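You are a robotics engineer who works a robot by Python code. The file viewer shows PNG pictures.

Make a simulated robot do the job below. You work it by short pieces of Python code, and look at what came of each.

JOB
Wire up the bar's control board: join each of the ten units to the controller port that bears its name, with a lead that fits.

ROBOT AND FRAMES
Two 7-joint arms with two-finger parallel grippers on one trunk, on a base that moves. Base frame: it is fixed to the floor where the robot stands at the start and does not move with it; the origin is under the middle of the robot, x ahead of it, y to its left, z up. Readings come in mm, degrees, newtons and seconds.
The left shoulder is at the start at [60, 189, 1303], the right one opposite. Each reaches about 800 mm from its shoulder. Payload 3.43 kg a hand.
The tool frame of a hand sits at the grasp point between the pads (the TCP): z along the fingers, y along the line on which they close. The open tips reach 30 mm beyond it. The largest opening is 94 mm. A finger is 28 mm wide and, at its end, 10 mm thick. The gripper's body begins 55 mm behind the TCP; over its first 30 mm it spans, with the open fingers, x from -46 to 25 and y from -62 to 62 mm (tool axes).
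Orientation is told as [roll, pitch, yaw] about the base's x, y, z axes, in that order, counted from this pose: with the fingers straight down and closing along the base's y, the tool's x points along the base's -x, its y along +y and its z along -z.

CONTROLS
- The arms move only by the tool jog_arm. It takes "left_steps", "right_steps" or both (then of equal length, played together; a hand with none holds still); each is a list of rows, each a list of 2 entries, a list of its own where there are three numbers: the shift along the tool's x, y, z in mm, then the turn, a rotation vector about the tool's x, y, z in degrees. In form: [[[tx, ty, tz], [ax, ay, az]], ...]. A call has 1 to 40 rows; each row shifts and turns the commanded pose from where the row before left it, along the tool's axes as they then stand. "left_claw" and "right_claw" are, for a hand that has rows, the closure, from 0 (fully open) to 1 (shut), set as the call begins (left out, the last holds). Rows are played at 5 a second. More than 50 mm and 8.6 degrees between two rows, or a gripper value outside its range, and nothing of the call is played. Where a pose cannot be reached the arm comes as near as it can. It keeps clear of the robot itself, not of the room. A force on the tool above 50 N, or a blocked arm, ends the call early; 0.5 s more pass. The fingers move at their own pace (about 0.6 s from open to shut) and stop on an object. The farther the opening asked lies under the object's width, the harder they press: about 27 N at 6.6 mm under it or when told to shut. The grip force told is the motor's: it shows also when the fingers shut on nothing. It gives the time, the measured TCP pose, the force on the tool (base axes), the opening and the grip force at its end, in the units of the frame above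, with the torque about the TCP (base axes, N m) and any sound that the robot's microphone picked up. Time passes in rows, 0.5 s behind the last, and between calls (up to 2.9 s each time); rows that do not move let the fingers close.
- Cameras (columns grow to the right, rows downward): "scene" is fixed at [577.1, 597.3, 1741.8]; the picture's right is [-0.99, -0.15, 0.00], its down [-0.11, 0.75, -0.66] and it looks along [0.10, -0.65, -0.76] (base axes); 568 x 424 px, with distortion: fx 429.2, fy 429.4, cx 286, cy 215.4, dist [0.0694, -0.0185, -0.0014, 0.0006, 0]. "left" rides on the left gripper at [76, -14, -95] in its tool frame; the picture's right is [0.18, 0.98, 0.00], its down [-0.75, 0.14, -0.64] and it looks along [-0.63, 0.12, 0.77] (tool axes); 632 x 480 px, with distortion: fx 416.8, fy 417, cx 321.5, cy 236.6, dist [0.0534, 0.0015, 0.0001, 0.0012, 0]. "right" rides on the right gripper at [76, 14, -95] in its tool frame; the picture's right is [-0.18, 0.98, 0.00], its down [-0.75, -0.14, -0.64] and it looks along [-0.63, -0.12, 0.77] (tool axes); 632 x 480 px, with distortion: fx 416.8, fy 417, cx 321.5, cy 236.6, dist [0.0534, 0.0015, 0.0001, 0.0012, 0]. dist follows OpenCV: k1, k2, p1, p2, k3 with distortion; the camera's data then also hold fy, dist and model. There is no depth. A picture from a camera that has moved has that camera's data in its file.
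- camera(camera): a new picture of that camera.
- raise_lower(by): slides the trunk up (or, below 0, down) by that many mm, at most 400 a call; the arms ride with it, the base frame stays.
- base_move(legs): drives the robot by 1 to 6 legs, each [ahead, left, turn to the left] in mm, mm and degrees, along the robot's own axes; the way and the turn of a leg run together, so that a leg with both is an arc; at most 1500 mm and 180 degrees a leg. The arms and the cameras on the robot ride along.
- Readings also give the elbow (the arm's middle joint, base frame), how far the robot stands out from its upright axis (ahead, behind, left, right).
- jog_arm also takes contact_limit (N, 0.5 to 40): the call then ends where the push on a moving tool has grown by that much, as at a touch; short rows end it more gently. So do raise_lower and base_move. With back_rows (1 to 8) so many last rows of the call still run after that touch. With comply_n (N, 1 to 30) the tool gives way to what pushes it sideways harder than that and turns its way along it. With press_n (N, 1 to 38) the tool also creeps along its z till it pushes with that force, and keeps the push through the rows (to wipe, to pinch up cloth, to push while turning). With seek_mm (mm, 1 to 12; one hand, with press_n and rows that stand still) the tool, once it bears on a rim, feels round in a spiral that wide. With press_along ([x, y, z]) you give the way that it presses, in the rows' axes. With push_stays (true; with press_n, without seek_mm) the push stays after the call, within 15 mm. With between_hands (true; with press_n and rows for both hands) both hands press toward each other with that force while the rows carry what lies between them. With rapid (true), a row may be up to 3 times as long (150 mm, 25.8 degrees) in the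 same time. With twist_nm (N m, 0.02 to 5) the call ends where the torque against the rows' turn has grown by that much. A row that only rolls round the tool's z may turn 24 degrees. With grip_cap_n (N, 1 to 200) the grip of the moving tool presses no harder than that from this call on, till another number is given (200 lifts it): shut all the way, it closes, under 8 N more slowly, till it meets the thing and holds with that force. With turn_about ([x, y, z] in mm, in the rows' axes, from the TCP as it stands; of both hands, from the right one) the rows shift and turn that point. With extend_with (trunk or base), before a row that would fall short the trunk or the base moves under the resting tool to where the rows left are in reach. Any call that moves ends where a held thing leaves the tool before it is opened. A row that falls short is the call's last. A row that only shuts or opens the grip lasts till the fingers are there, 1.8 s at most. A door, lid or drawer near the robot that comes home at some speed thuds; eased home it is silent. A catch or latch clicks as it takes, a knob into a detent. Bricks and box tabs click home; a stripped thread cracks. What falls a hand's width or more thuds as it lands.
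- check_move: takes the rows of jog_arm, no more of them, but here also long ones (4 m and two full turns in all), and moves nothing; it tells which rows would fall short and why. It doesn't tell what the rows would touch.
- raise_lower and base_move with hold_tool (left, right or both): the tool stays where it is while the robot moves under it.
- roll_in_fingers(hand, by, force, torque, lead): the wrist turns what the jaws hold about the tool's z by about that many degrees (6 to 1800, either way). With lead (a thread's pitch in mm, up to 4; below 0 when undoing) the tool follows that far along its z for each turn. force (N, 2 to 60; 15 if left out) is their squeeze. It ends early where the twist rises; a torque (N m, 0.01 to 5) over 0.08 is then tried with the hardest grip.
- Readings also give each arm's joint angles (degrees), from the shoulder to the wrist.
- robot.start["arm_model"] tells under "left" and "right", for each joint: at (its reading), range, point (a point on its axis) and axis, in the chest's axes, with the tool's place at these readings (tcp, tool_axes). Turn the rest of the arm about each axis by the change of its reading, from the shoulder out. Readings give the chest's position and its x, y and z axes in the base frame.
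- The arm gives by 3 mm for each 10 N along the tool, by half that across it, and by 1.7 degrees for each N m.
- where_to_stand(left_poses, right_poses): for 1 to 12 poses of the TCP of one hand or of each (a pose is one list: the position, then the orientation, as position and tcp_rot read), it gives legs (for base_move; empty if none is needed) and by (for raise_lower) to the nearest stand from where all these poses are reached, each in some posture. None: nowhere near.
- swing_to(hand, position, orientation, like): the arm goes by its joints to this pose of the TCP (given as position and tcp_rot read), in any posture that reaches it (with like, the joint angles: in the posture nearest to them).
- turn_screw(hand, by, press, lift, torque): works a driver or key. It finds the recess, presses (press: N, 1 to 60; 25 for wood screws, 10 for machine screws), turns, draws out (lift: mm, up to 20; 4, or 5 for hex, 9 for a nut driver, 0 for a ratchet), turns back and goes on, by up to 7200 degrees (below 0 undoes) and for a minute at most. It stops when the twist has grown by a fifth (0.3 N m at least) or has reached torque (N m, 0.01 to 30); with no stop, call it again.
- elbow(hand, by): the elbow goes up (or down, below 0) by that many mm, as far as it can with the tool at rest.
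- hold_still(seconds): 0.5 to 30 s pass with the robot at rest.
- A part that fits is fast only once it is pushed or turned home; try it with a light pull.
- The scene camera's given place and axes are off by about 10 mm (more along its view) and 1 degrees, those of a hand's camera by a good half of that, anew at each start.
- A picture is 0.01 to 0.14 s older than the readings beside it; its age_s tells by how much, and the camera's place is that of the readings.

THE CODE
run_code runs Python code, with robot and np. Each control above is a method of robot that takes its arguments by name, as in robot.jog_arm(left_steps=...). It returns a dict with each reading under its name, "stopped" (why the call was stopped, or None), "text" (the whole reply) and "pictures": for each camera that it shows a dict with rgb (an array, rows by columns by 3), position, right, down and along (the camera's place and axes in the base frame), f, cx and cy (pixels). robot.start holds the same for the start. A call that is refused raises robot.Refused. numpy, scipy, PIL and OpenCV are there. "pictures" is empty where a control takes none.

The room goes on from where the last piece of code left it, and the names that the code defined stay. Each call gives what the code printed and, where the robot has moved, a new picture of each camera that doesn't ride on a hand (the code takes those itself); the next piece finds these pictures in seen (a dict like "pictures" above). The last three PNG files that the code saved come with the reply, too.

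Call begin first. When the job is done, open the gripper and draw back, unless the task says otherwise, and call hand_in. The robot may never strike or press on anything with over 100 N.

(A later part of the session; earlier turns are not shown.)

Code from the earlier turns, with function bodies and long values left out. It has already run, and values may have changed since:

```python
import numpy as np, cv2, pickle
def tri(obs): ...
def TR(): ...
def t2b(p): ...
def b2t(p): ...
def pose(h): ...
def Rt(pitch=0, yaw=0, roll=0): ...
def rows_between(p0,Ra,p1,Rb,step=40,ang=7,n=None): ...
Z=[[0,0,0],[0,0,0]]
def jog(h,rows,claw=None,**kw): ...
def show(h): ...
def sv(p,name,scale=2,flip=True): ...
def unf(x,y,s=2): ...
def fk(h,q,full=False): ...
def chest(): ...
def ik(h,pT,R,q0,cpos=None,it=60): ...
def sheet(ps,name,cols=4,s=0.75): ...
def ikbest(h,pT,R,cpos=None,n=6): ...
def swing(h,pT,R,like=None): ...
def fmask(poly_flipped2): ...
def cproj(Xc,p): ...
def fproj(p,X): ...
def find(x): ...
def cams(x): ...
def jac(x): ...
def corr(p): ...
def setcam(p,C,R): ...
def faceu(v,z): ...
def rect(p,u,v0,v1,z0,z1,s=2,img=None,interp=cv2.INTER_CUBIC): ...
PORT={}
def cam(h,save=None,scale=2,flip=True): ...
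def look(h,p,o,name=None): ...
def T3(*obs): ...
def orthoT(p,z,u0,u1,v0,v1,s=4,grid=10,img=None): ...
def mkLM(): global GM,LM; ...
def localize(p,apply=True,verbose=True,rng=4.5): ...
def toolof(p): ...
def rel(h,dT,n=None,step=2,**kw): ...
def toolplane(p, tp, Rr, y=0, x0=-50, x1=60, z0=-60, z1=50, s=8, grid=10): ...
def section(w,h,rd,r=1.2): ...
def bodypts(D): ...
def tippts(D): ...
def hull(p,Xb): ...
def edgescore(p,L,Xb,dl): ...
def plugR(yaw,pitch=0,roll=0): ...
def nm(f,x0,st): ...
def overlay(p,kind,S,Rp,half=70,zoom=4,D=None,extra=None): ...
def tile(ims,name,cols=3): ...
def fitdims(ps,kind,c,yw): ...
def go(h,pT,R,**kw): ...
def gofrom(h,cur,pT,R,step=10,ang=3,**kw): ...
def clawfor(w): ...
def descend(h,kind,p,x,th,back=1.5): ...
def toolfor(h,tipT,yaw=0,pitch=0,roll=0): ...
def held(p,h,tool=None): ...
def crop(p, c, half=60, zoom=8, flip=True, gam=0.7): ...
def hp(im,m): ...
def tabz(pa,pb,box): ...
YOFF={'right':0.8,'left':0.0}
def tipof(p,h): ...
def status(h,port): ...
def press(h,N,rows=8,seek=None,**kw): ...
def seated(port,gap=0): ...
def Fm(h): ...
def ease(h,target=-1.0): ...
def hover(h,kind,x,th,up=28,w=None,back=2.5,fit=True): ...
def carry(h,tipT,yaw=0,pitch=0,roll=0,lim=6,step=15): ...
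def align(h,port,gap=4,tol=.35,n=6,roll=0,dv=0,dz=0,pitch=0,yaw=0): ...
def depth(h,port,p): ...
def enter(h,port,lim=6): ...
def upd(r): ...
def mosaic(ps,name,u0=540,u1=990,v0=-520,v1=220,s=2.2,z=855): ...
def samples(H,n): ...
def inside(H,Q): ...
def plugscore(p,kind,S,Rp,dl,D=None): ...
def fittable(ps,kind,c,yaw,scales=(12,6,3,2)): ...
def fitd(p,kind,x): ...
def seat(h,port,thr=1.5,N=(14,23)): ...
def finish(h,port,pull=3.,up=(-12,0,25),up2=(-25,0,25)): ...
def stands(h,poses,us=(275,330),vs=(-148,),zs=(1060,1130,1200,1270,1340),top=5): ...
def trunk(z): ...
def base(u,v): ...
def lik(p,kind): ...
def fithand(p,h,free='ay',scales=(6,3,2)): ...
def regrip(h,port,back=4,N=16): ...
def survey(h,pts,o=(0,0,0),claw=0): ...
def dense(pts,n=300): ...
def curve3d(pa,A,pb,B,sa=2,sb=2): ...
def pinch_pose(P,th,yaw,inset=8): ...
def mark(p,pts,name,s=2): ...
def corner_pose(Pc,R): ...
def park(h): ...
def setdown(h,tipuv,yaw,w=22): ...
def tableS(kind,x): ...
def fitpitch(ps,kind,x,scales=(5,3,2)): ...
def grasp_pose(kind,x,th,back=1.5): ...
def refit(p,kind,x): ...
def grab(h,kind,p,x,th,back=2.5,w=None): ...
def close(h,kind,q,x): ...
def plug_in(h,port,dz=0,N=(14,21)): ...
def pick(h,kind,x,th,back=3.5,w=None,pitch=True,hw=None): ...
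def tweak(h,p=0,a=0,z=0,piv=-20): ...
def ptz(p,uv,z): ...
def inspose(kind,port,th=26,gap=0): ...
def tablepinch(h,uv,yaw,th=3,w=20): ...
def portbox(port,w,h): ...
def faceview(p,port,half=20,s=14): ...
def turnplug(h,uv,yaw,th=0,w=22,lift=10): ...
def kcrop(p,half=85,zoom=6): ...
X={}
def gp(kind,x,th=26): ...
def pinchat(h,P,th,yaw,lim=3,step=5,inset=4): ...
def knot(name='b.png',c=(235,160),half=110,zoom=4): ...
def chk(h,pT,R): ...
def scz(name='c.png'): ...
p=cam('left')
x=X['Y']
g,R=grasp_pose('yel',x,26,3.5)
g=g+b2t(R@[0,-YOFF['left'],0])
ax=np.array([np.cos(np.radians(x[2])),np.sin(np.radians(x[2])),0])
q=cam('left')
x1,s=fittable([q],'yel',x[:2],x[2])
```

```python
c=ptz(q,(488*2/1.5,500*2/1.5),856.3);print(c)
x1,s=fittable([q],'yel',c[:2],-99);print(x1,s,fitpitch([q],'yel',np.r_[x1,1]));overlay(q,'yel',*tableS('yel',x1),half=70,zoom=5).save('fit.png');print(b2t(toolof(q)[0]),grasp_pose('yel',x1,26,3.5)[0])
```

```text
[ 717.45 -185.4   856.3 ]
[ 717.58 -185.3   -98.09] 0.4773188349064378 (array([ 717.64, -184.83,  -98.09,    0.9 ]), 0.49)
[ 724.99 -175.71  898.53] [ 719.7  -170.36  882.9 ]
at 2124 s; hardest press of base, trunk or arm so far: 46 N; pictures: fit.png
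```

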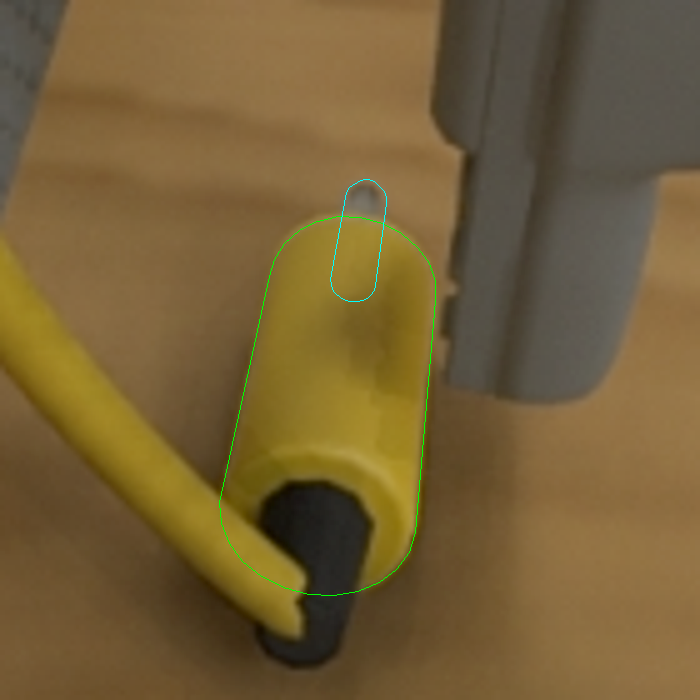

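```python
g,R=grasp_pose('yel',x1,26,3.5);g=g+b2t(R@[0,-YOFF['left'],0]);ax=np.array([np.cos(np.radians(x1[2])),np.sin(np.radians(x1[2])),0])
jog('left',rows_between(*toolof(q),t2b(g+[1,0,14]+2*ax),R,3,2)+[Z,Z]);q=cam('left');x1,s=refit(q,'yel',x1);print(x1,s)
p0,Ra=pose('left');dn=lambda s:[(Ra.T@[0,0,-s]).tolist(),[0,0,0]]
r=upd(robot.jog_arm(left_steps=[dn(2)]*4+[dn(.9)]*14,contact_limit=3));q=cam('left');print(r['stopped'],b2t(toolof(q)[0]))
x1,s=fittable([q],'yel',x1[:2],x1[2]);print(x1,s,fitpitch([q],'yel',np.r_[x1,1]),grasp_pose('yel',x1,26,3.5)[0]);overlay(q,'yel',*tableS('yel',x1),half=70,zoom=5).save('fit.png');sv(q,'h.png',1.5)
```

```text
[ 717.72 -178.59 -125.66] 0.10954193239372806
stopped in row 4 (left hand): the force on the tool changed by as much as was asked; the commanded pose now lies on the row's line, as far along as the tool got [ 717.09 -171.42  892.78]
[ 717.09 -178.97 -141.12] 0.14462402634741828 (array([ 717.09, -178.9 , -141.24,   -0.37]), 0.15) [ 728.83 -169.5   882.9 ]
at 2126 s; hardest press of base, trunk or arm so far: 46 N; pictures: scene, fit.png, h.png
```

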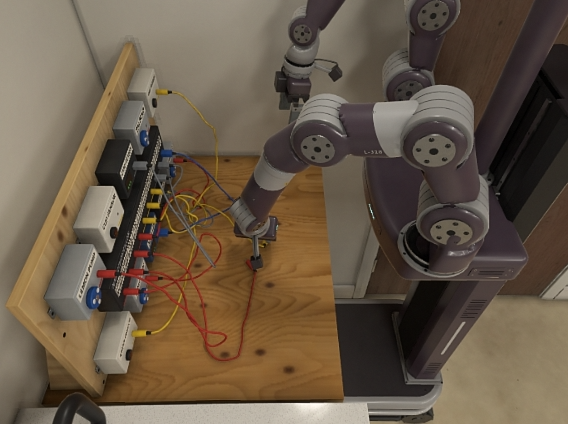

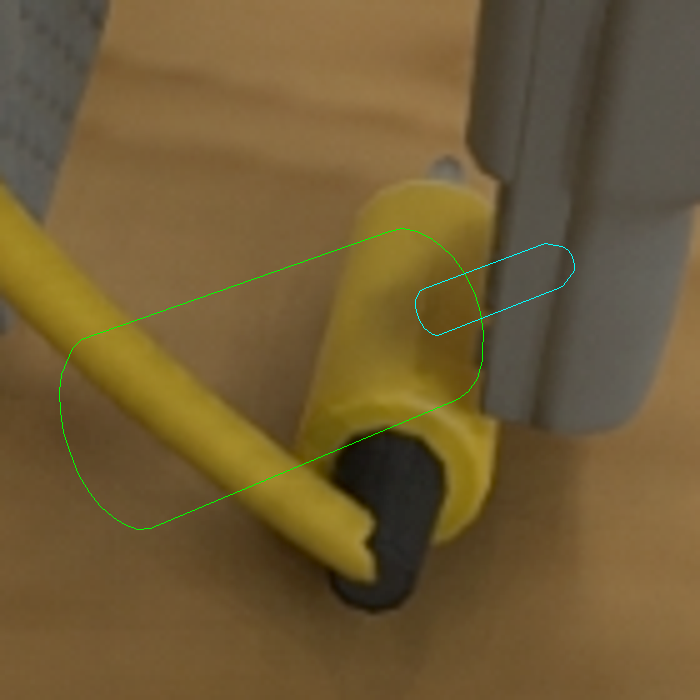

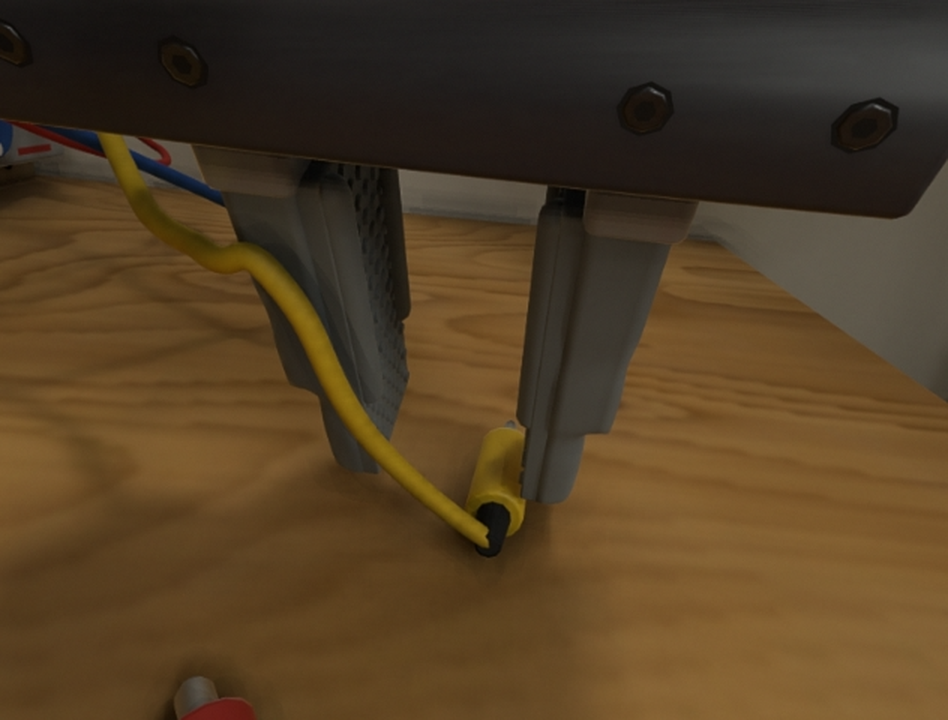

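```python
show('left');show('right')
rel('left',[0,0,4],step=2)
nl=b2t(R@[0,1,0]);print(nl)
p0,Ra=pose('left');jog('left',[[(Ra.T@t2b(-nl*2)).tolist(),[0,0,0]]]*3+[Z]*3,claw=clawfor(42))
q=cam('left');sv(q,'h.png',2);show('left')
```

```text
left T [ 716.94 -171.87  893.6 ] rpyT [ -0.3 -26.2 -97.8] F [-0.2   0.64 -0.1 ] w 30.1 g 0.3 j [-16.8, 24.2, 67.4, 65.9, 57.1, 31.2, -132.7] t 2126.5
right T [ 642.68 -384.37 1105.7 ] rpyT [-0.4 -7.6 10. ] F [ 0.02 -0.51 -0.5 ] w 94.3 g 0.0 j [8.0, -2.2, 12.1, 137.4, 5.0, 25.3, -22.8] t 2126.5
[ 0.99 -0.14  0.  ]
left T [ 712.36 -168.82  898.3 ] rpyT [ -0.1 -26.1 -97.8] F [-0.62 -0.1  -0.6 ] w 42.1 g 0.1 j [-16.9, 22.4, 68.5, 67.0, 57.7, 30.8, -133.4] t 2128.4
at 2128 s; hardest press of base, trunk or arm so far: 46 N; pictures: scene, h.png
```

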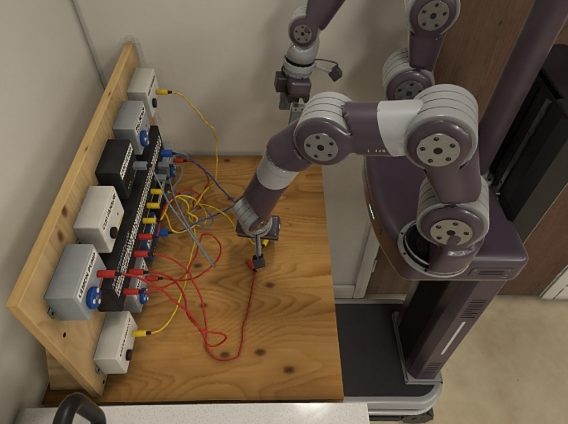

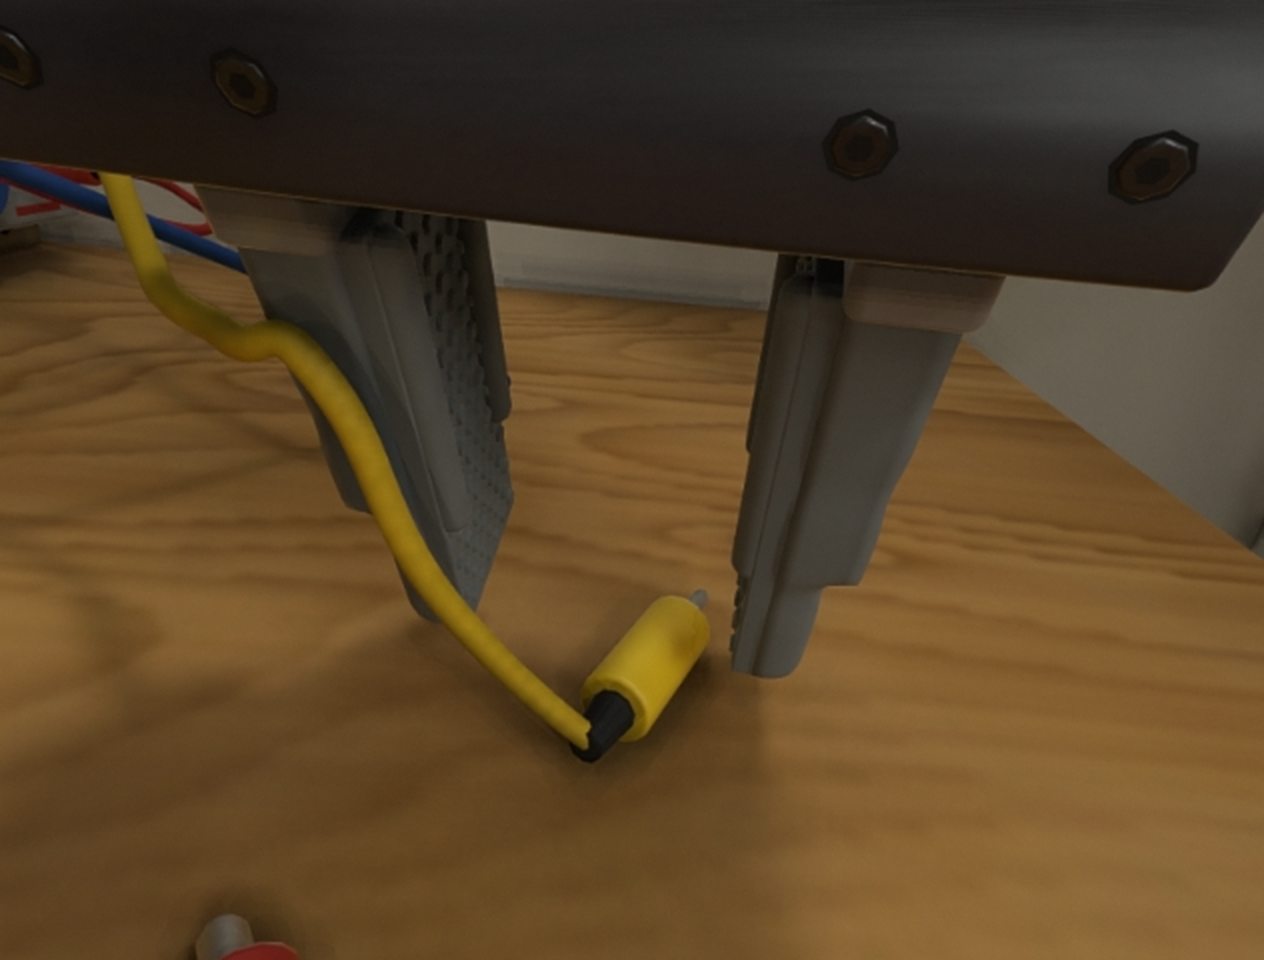

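```python
c=ptz(q,(647,668),856.3);x1,s=fittable([q],'yel',c[:2],-115);print(x1,s,b2t(toolof(q)[0]))
p0,Ra=pose('left')
r=upd(robot.jog_arm(left_steps=[[(Ra.T@t2b(-nl*.6+[0,0,-2])).tolist(),[0,0,0]]]*5+[dn(.9)]*14,contact_limit=3));q=cam('left');print(r['stopped'],b2t(toolof(q)[0]))
sv(q,'h.png',2)
```

```text
[ 705.64 -178.8  -115.01] 0.5130376390290978 [ 712.26 -171.21  896.18]
stopped in row 12 (left hand): the force on the tool changed by as much as was asked; the commanded pose now lies on the row's line, as far along as the tool got [ 708.53 -171.27  883.34]
at 2131 s; hardest press of base, trunk or arm so far: 46 N; pictures: scene, h.png
```

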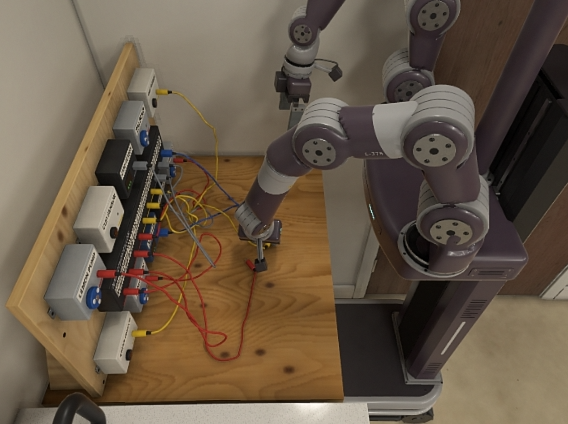

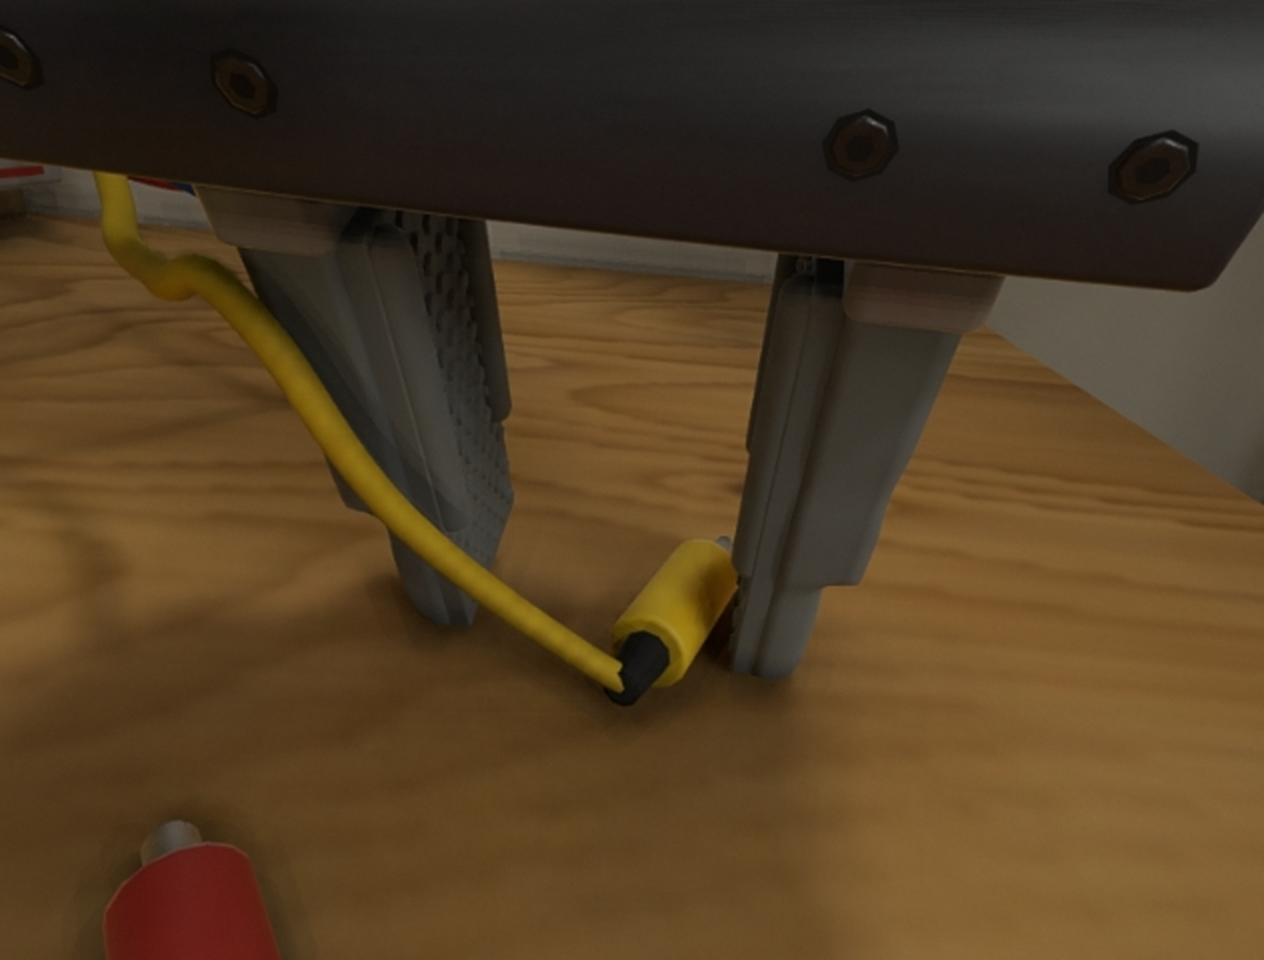

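```python
rel('left',[0,0,.8],n=1)
for w_ in(32,24,17): jog('left',[Z]*3,claw=clawfor(w_))
q=cam('left');sv(q,'h.png',1.5)
c=ptz(q,(605,575),856.3);x1,s=fittable([q],'yel',c[:2],-100);print(x1,s,fitpitch([q],'yel',np.r_[x1,1]),b2t(toolof(q)[0]),grasp_pose('yel',x1,26,3.5)[0]);overlay(q,'yel',*tableS('yel',x1),half=70,zoom=5).save('fit.png')
```

```text
[ 707.77 -180.12 -109.84] 0.5230693938077041 (array([ 707.99, -178.89, -108.82,    1.92]), 0.54) [ 707.   -171.03  883.29] [ 712.89 -165.93  882.9 ]
at 2135 s; hardest press of base, trunk or arm so far: 46 N; pictures: scene, h.png, fit.png
```

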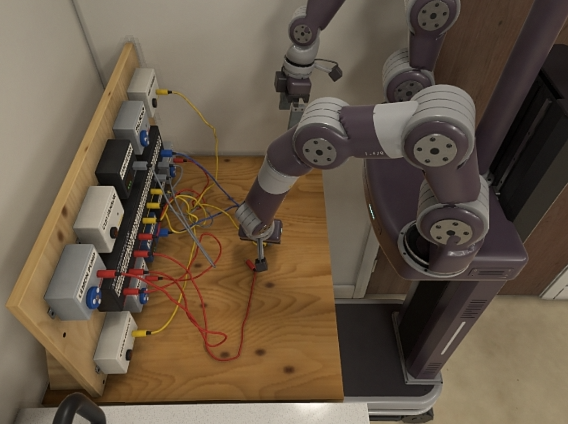

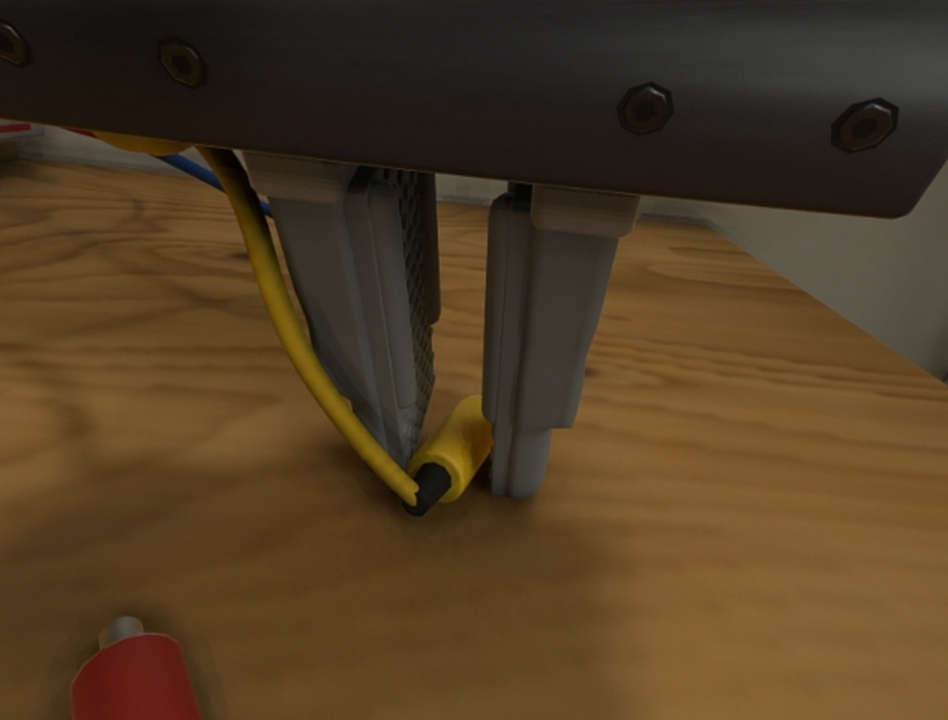

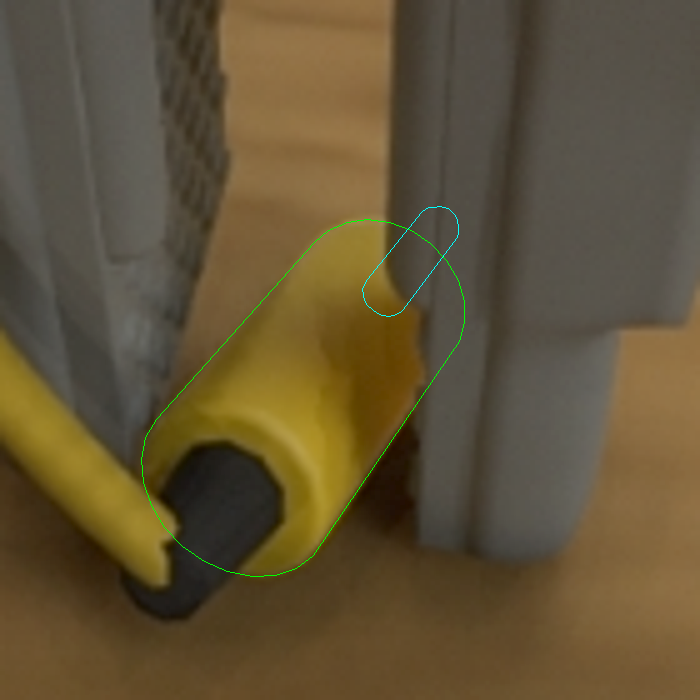

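```python
rel('left',[0,0,-4],step=.8,contact_limit=2.5);q=cam('left')
q3=close('left','yel',q,x1);sv(q3,'h.png',1.5);print(fithand(q3,'left','ay')[1:],fithand(q3,'left','ayp')[1:])
```

```text
STOPPED: stopped in row 5 (left hand): the force on the tool changed by as much as was asked; the commanded pose now lies on the row's line, as far along as the tool got
 at touch [ 708.91 -179.24 -109.08] 0.54 dz 0.2 S [-8.65 -0.54 33.12] pitch fit (array([ 709.15, -177.97, -108.02,    1.86]), 0.55)
 width 11.7 26.8 theta 25.9 corner ahead of shoulder 3.4
 F [ 0.58 -0.19 -0.4 ] 11.7 in hand ({'a': np.float64(3.33), 'y': np.float64(0.07), 'p': np.float64(-1.6)}, 0.46)
({'a': np.float64(3.55), 'y': np.float64(0.03)}, 0.44) ({'a': np.float64(3.33), 'y': np.float64(0.07), 'p': np.float64(-1.6)}, 0.46)
at 2139 s; hardest press of base, trunk or arm so far: 46 N; pictures: scene, fit.png, h.png
```

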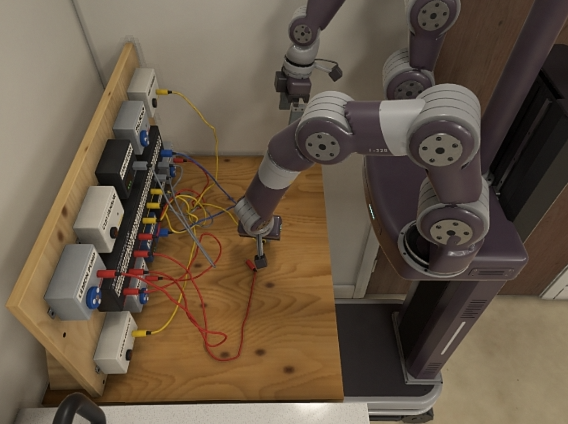

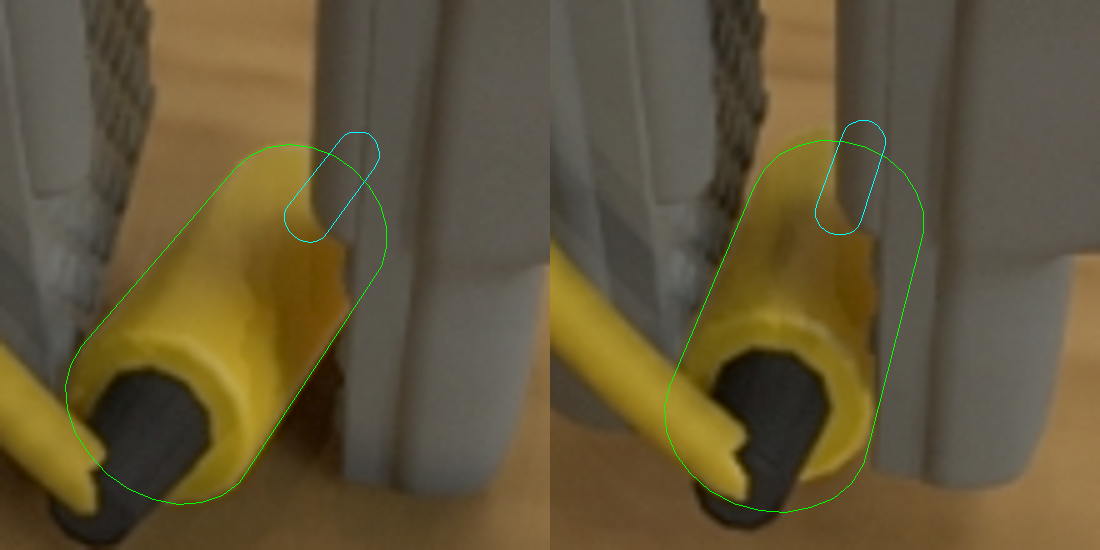

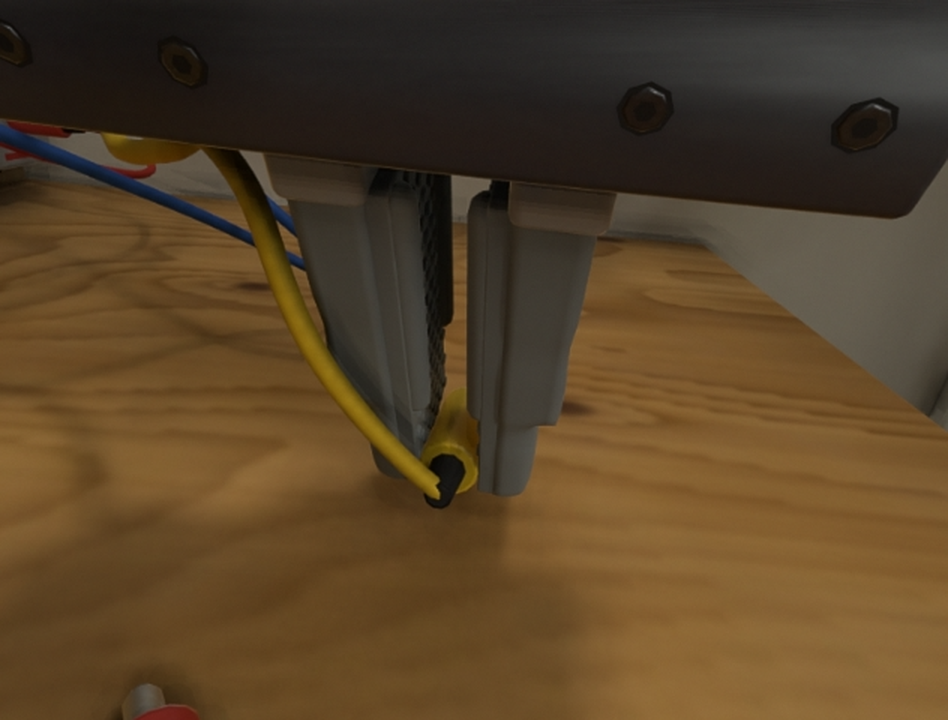

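```python
tweak('left',a=3.3)
F0=Fm('left')
carry('left',[735,-205,960],-95,-4,lim=2.5,step=10)
carry('left',[790,-205,1070],-80,-8,lim=2.5,step=10)
q=cam('left');sv(q,'h.png',1.5);scz();print(Fm('left')-F0)
```

```text
carried F [ 1.22  0.01 -0.4 ] w 11.7 j [-17.4, 12.7, 56.3, 78.6, 40.7, 34.0, -112.2]
 carried F [-0.16  0.94 -0.5 ] w 11.7 j [-18.8, 10.7, 39.8, 78.7, 22.6, 44.1, -76.0]
[-0.1  -0.11 -0.01]
at 2150 s; hardest press of base, trunk or arm so far: 46 N; pictures: scene, h.png, c.png
```

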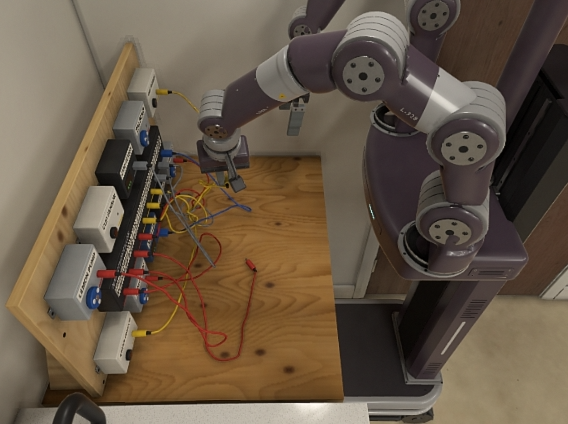

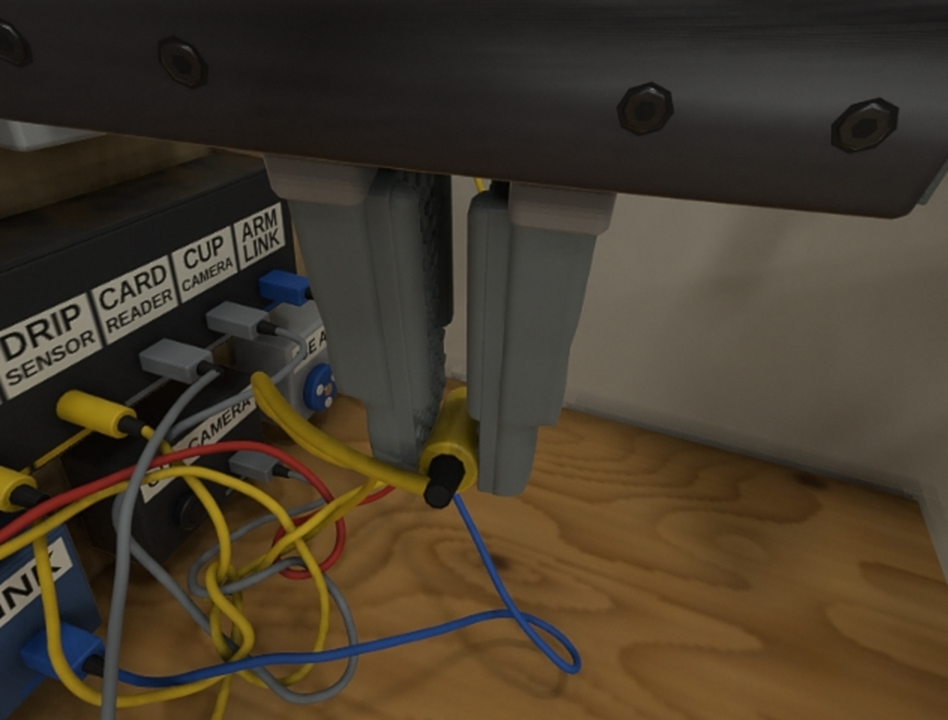

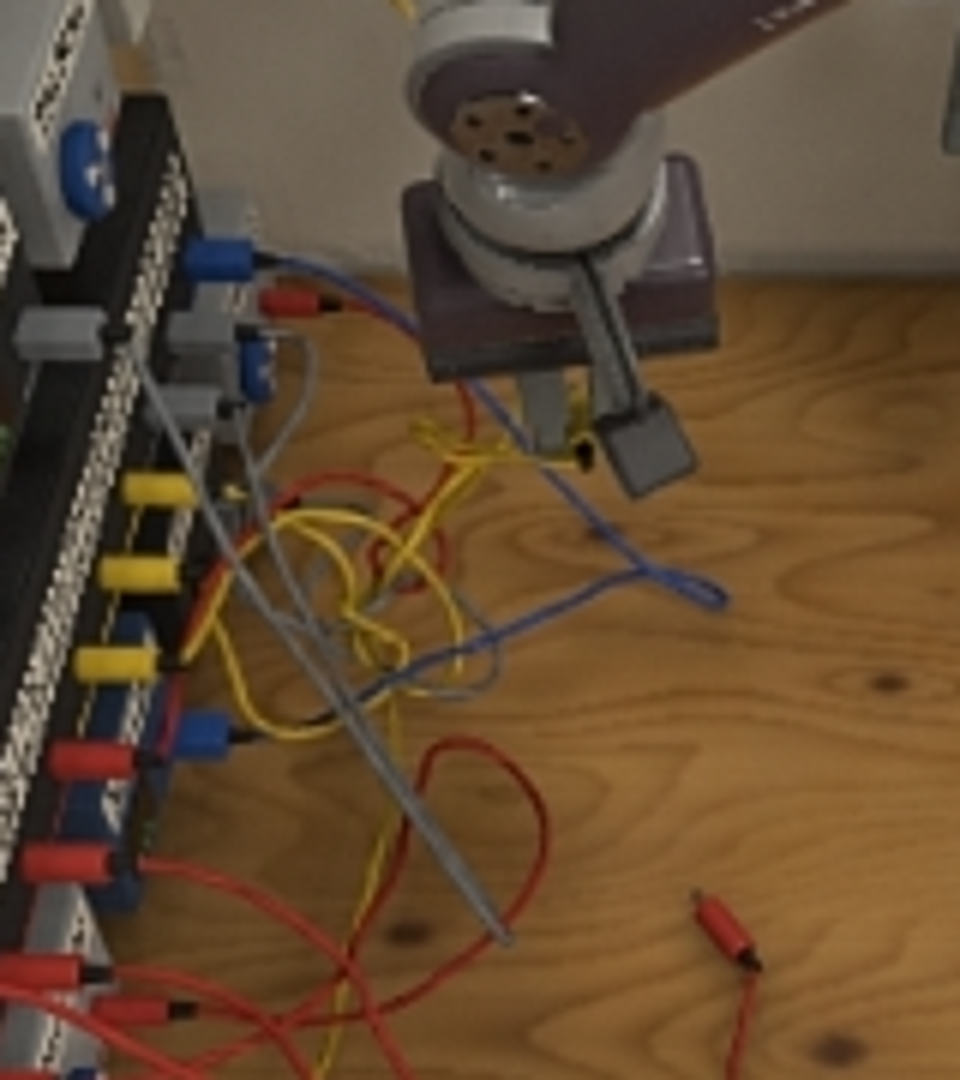

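```python
r=upd(robot.raise_lower(by=65,contact_limit=2.5));print(r['stopped'],Fm('left')-F0);q=cam('left');sv(q,'a.png',1.3)
carry('left',[825,-175,1140],-45,-8,lim=2.5,step=10);q=cam('left');sv(q,'h.png',1.5);scz();print(Fm('left')-F0)
```

```text
None [-0.23  0.04 -0.2 ]
 carried F [ 0.41  0.04 -0.6 ] w 11.7 j [-19.0, 8.4, 36.7, 85.7, 14.3, 33.8, -36.6]
[-0.05  0.17 -0.59]
at 2157 s; hardest press of base, trunk or arm so far: 46 N; pictures: scene, a.png, h.png, c.png
```

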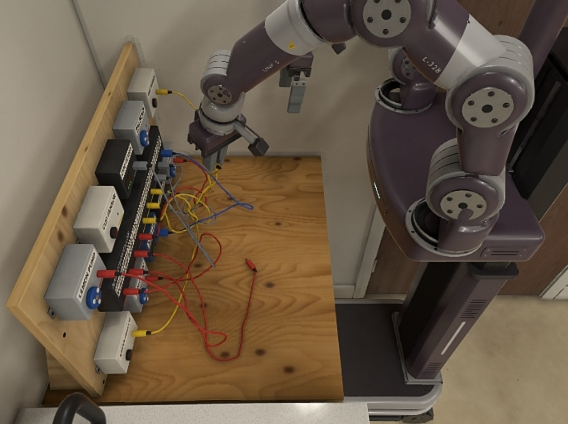

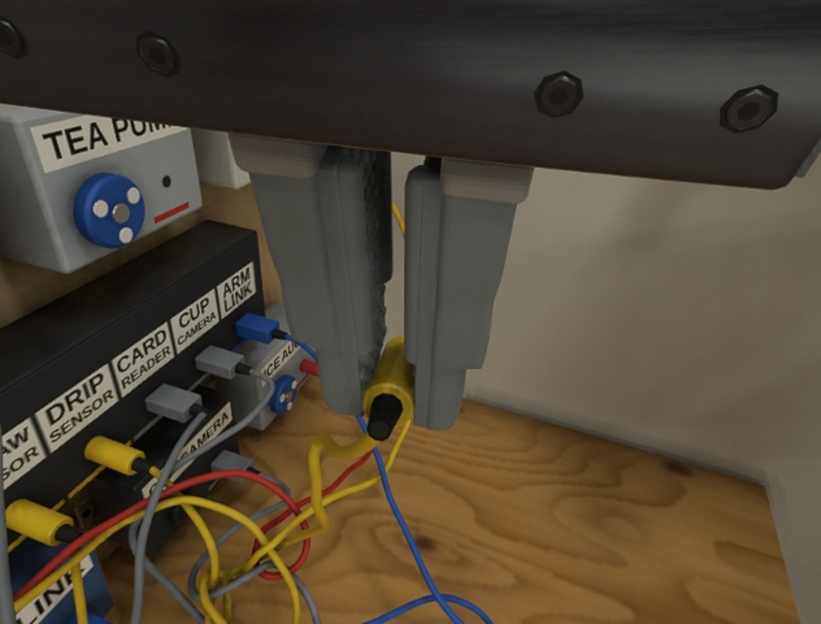

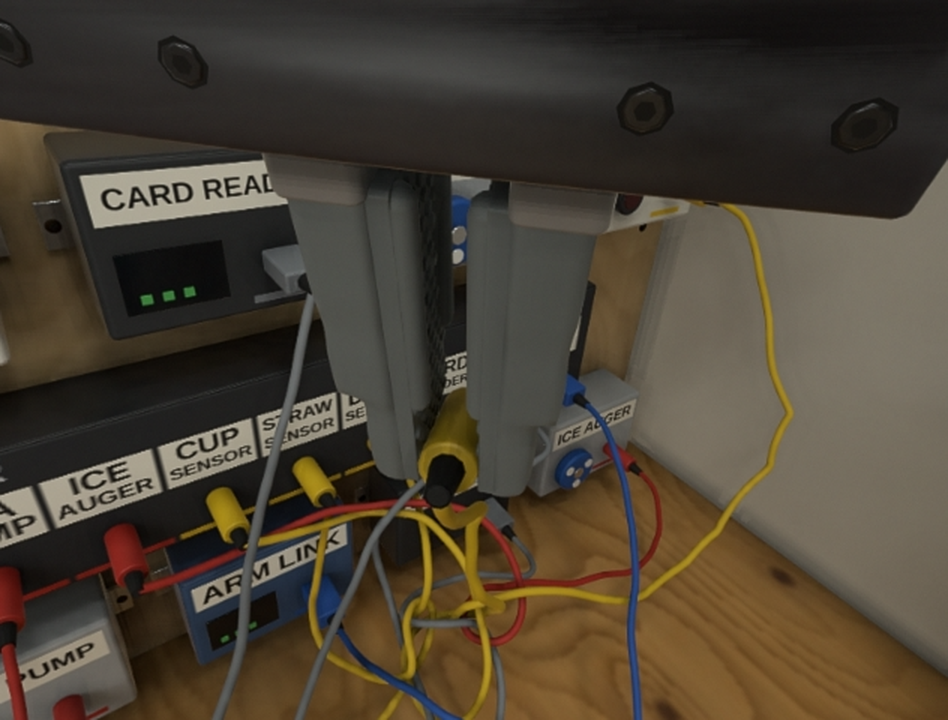

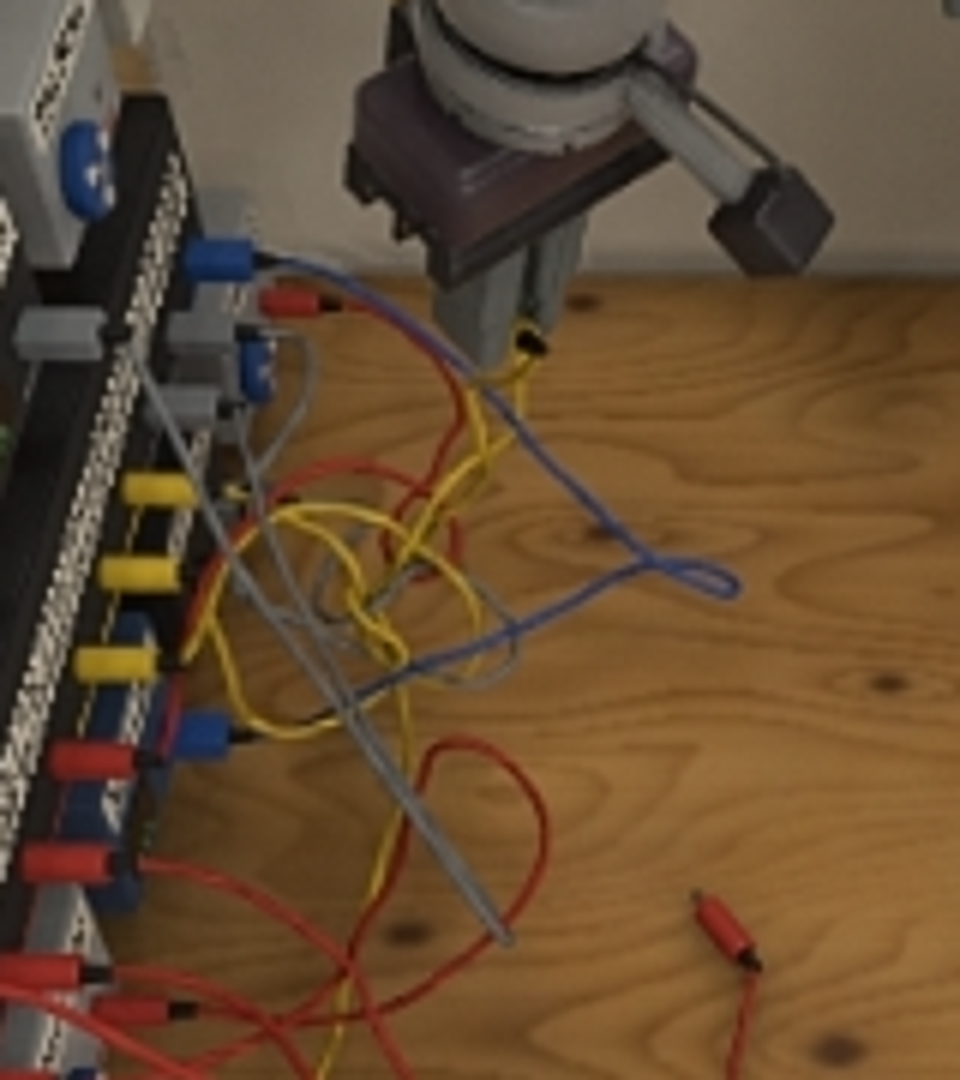

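```python
carry('left',[885,-120,1128],-5,-5,lim=2.5,step=10);print(Fm('left')-F0)
carry('left',[945,-55,1120],0,0,lim=3,step=8);print(Fm('left')-F0)
q=cam('left');localize(q,verbose=False);sv(q,'h.png',1.5);print(fithand(q,'left','ayp')[1:])
tile([overlay(q3,'yel',*held(q3,'left'),half=45,zoom=7),overlay(q,'yel',*held(q,'left'),half=45,zoom=7)],'fit.png');scz()
```

```text
carried F [0.13 0.79 0.4 ] w 11.7 j [-19.1, 14.7, 35.6, 81.1, -10.4, 28.8, 22.8]
[-0.05  0.05 -0.36]
 carried F [ 0.13  0.18 -1.3 ] w 11.7 j [-10.3, 21.2, 34.4, 74.9, -11.1, 24.4, 19.6]
[-0.11 -0.32 -0.13]
({'a': np.float64(-1.21), 'y': np.float64(0.08), 'p': np.float64(-8.33)}, 0.37)
at 2166 s; hardest press of base, trunk or arm so far: 46 N; pictures: scene, h.png, fit.png, c.png
```

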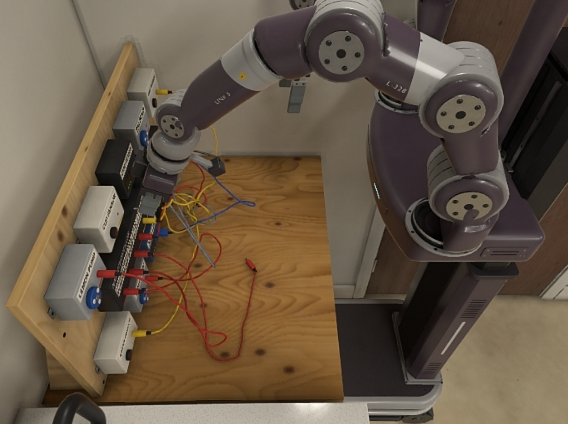

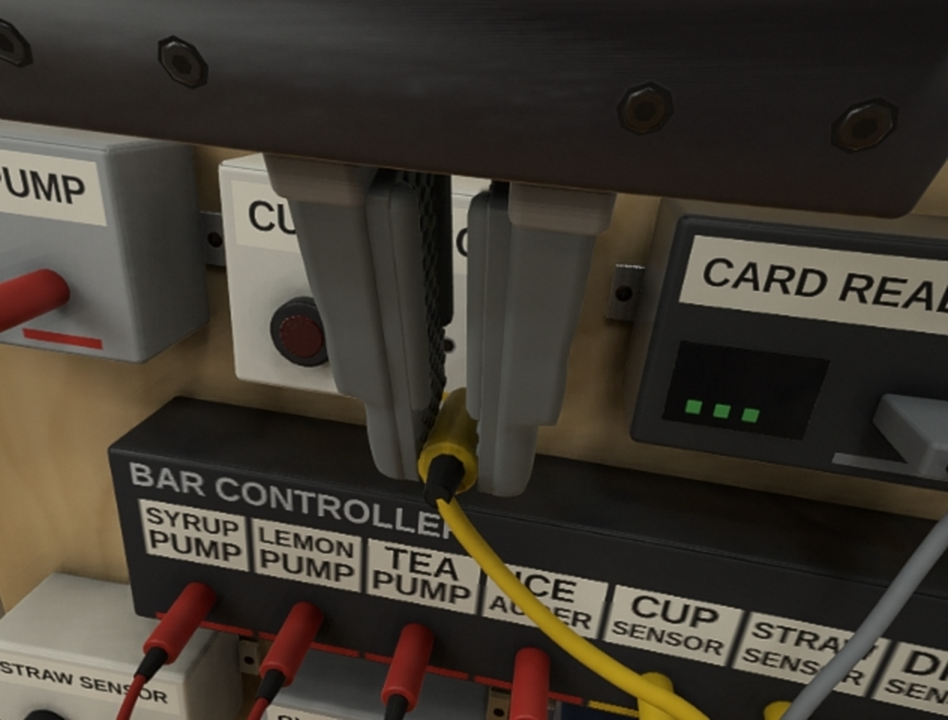

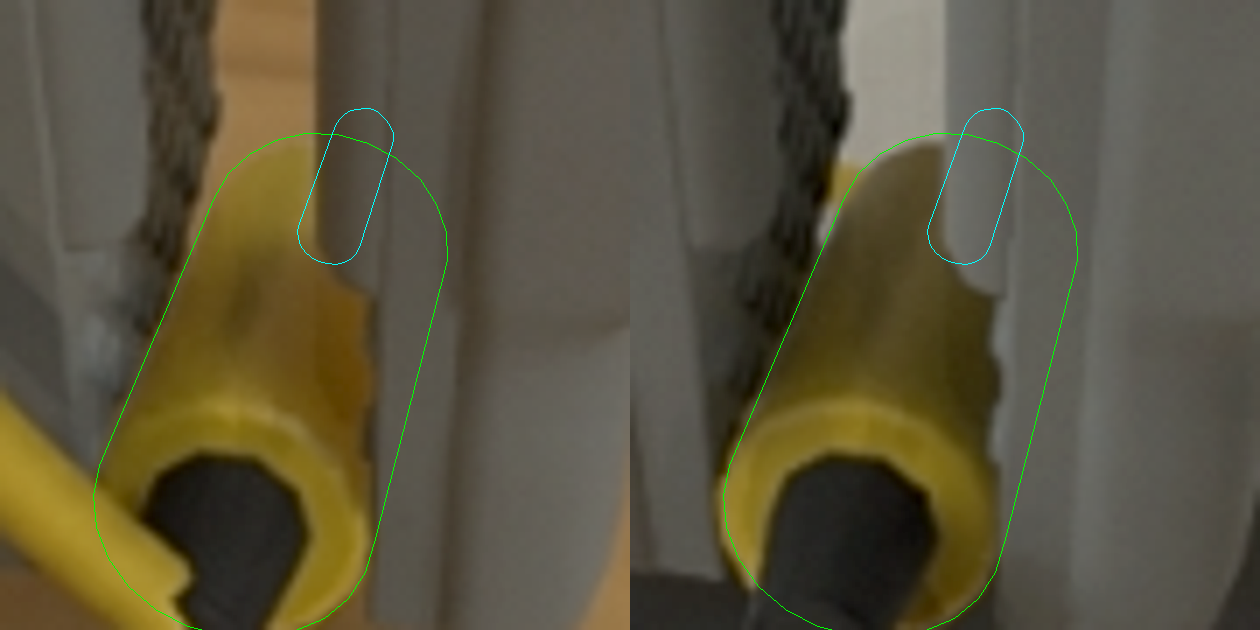

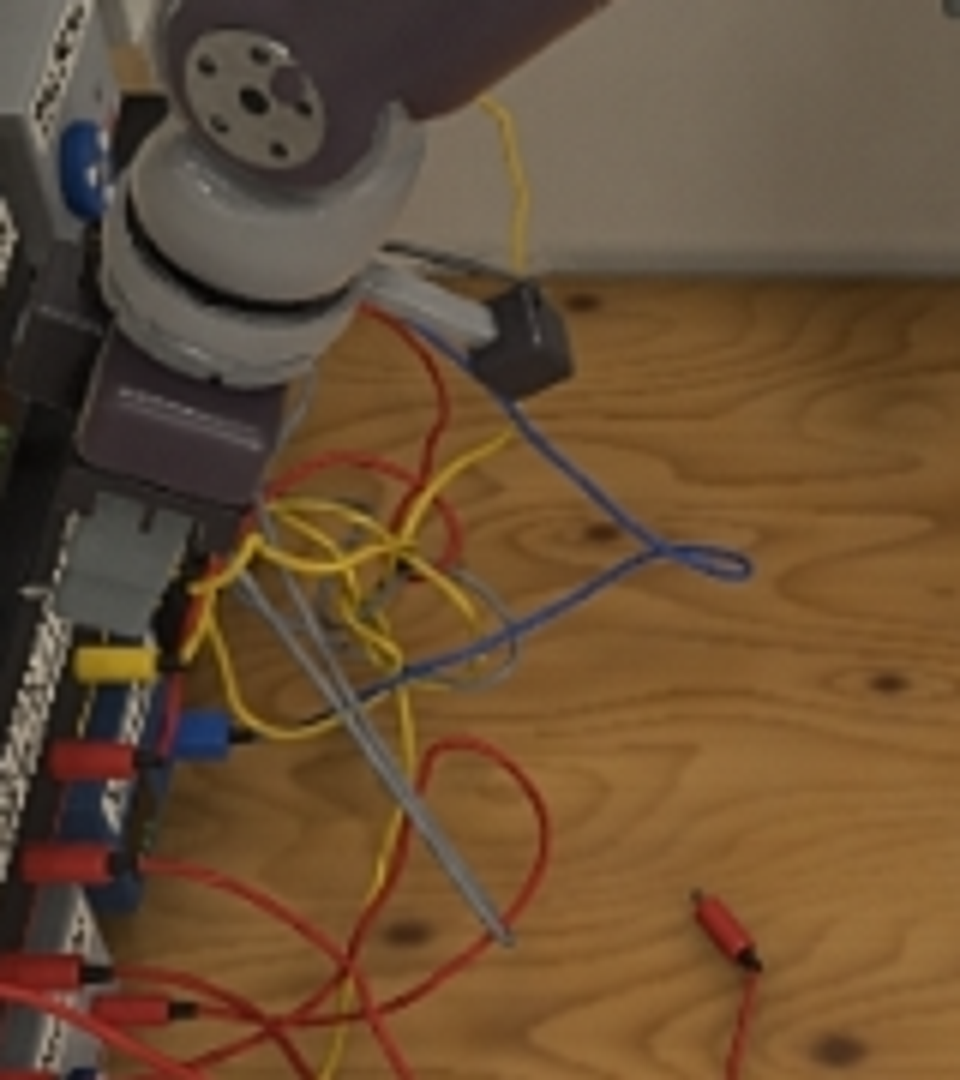

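```python
carry('left',PORT['u_cupS']-[16,0,0],lim=3);p=align('left','u_cupS',gap=8,tol=.45);print(Fm('left')-F0)
print(chk('right',[800,-260,1135],Rt(50,52)))
go('right',[730,-300,1150],Rt(30,35),step=20,contact_limit=4);go('right',[800,-260,1135],Rt(50,52),step=15,contact_limit=4);jog('right',[Z]);pr=cam('right');localize(pr);sv(pr,'a.png',1.5)
overlay(pr,'yel',*held(p,'left'),half=35,zoom=12).save('fit.png');show('right')
```

```text
carried F [0.34 0.25 0.2 ] w 11.7 j [-8.7, 23.2, 33.5, 73.2, -9.3, 24.7, 16.5]
 tip err [-7.22 -2.49 -2.24] ypr [ 0.08 -0.12 -0.03] n 129
 tip err [-0.49  0.16 -0.88] ypr [0.   0.34 0.  ] n 116
 tip err [-0.3  -0.2  -0.28] ypr [ 0.03  0.31 -0.01] n 116
[-0.32 -0.1  -0.4 ]
every row is in reach
loc n 91 d [ 0.98 -0.18 -1.02 -0.12 -0.09  0.2 ] res 0.04
right T [ 798.05 -258.12 1135.7 ] rpyT [ -0.2 -50.1  51.7] F [0.47 0.43 0.  ] w 94.3 g 0.0 j [4.7, -1.3, 62.4, 89.5, 94.9, 39.9, -140.7] t 2178.7
at 2179 s; hardest press of base, trunk or arm so far: 46 N; pictures: scene, a.png, fit.png
```

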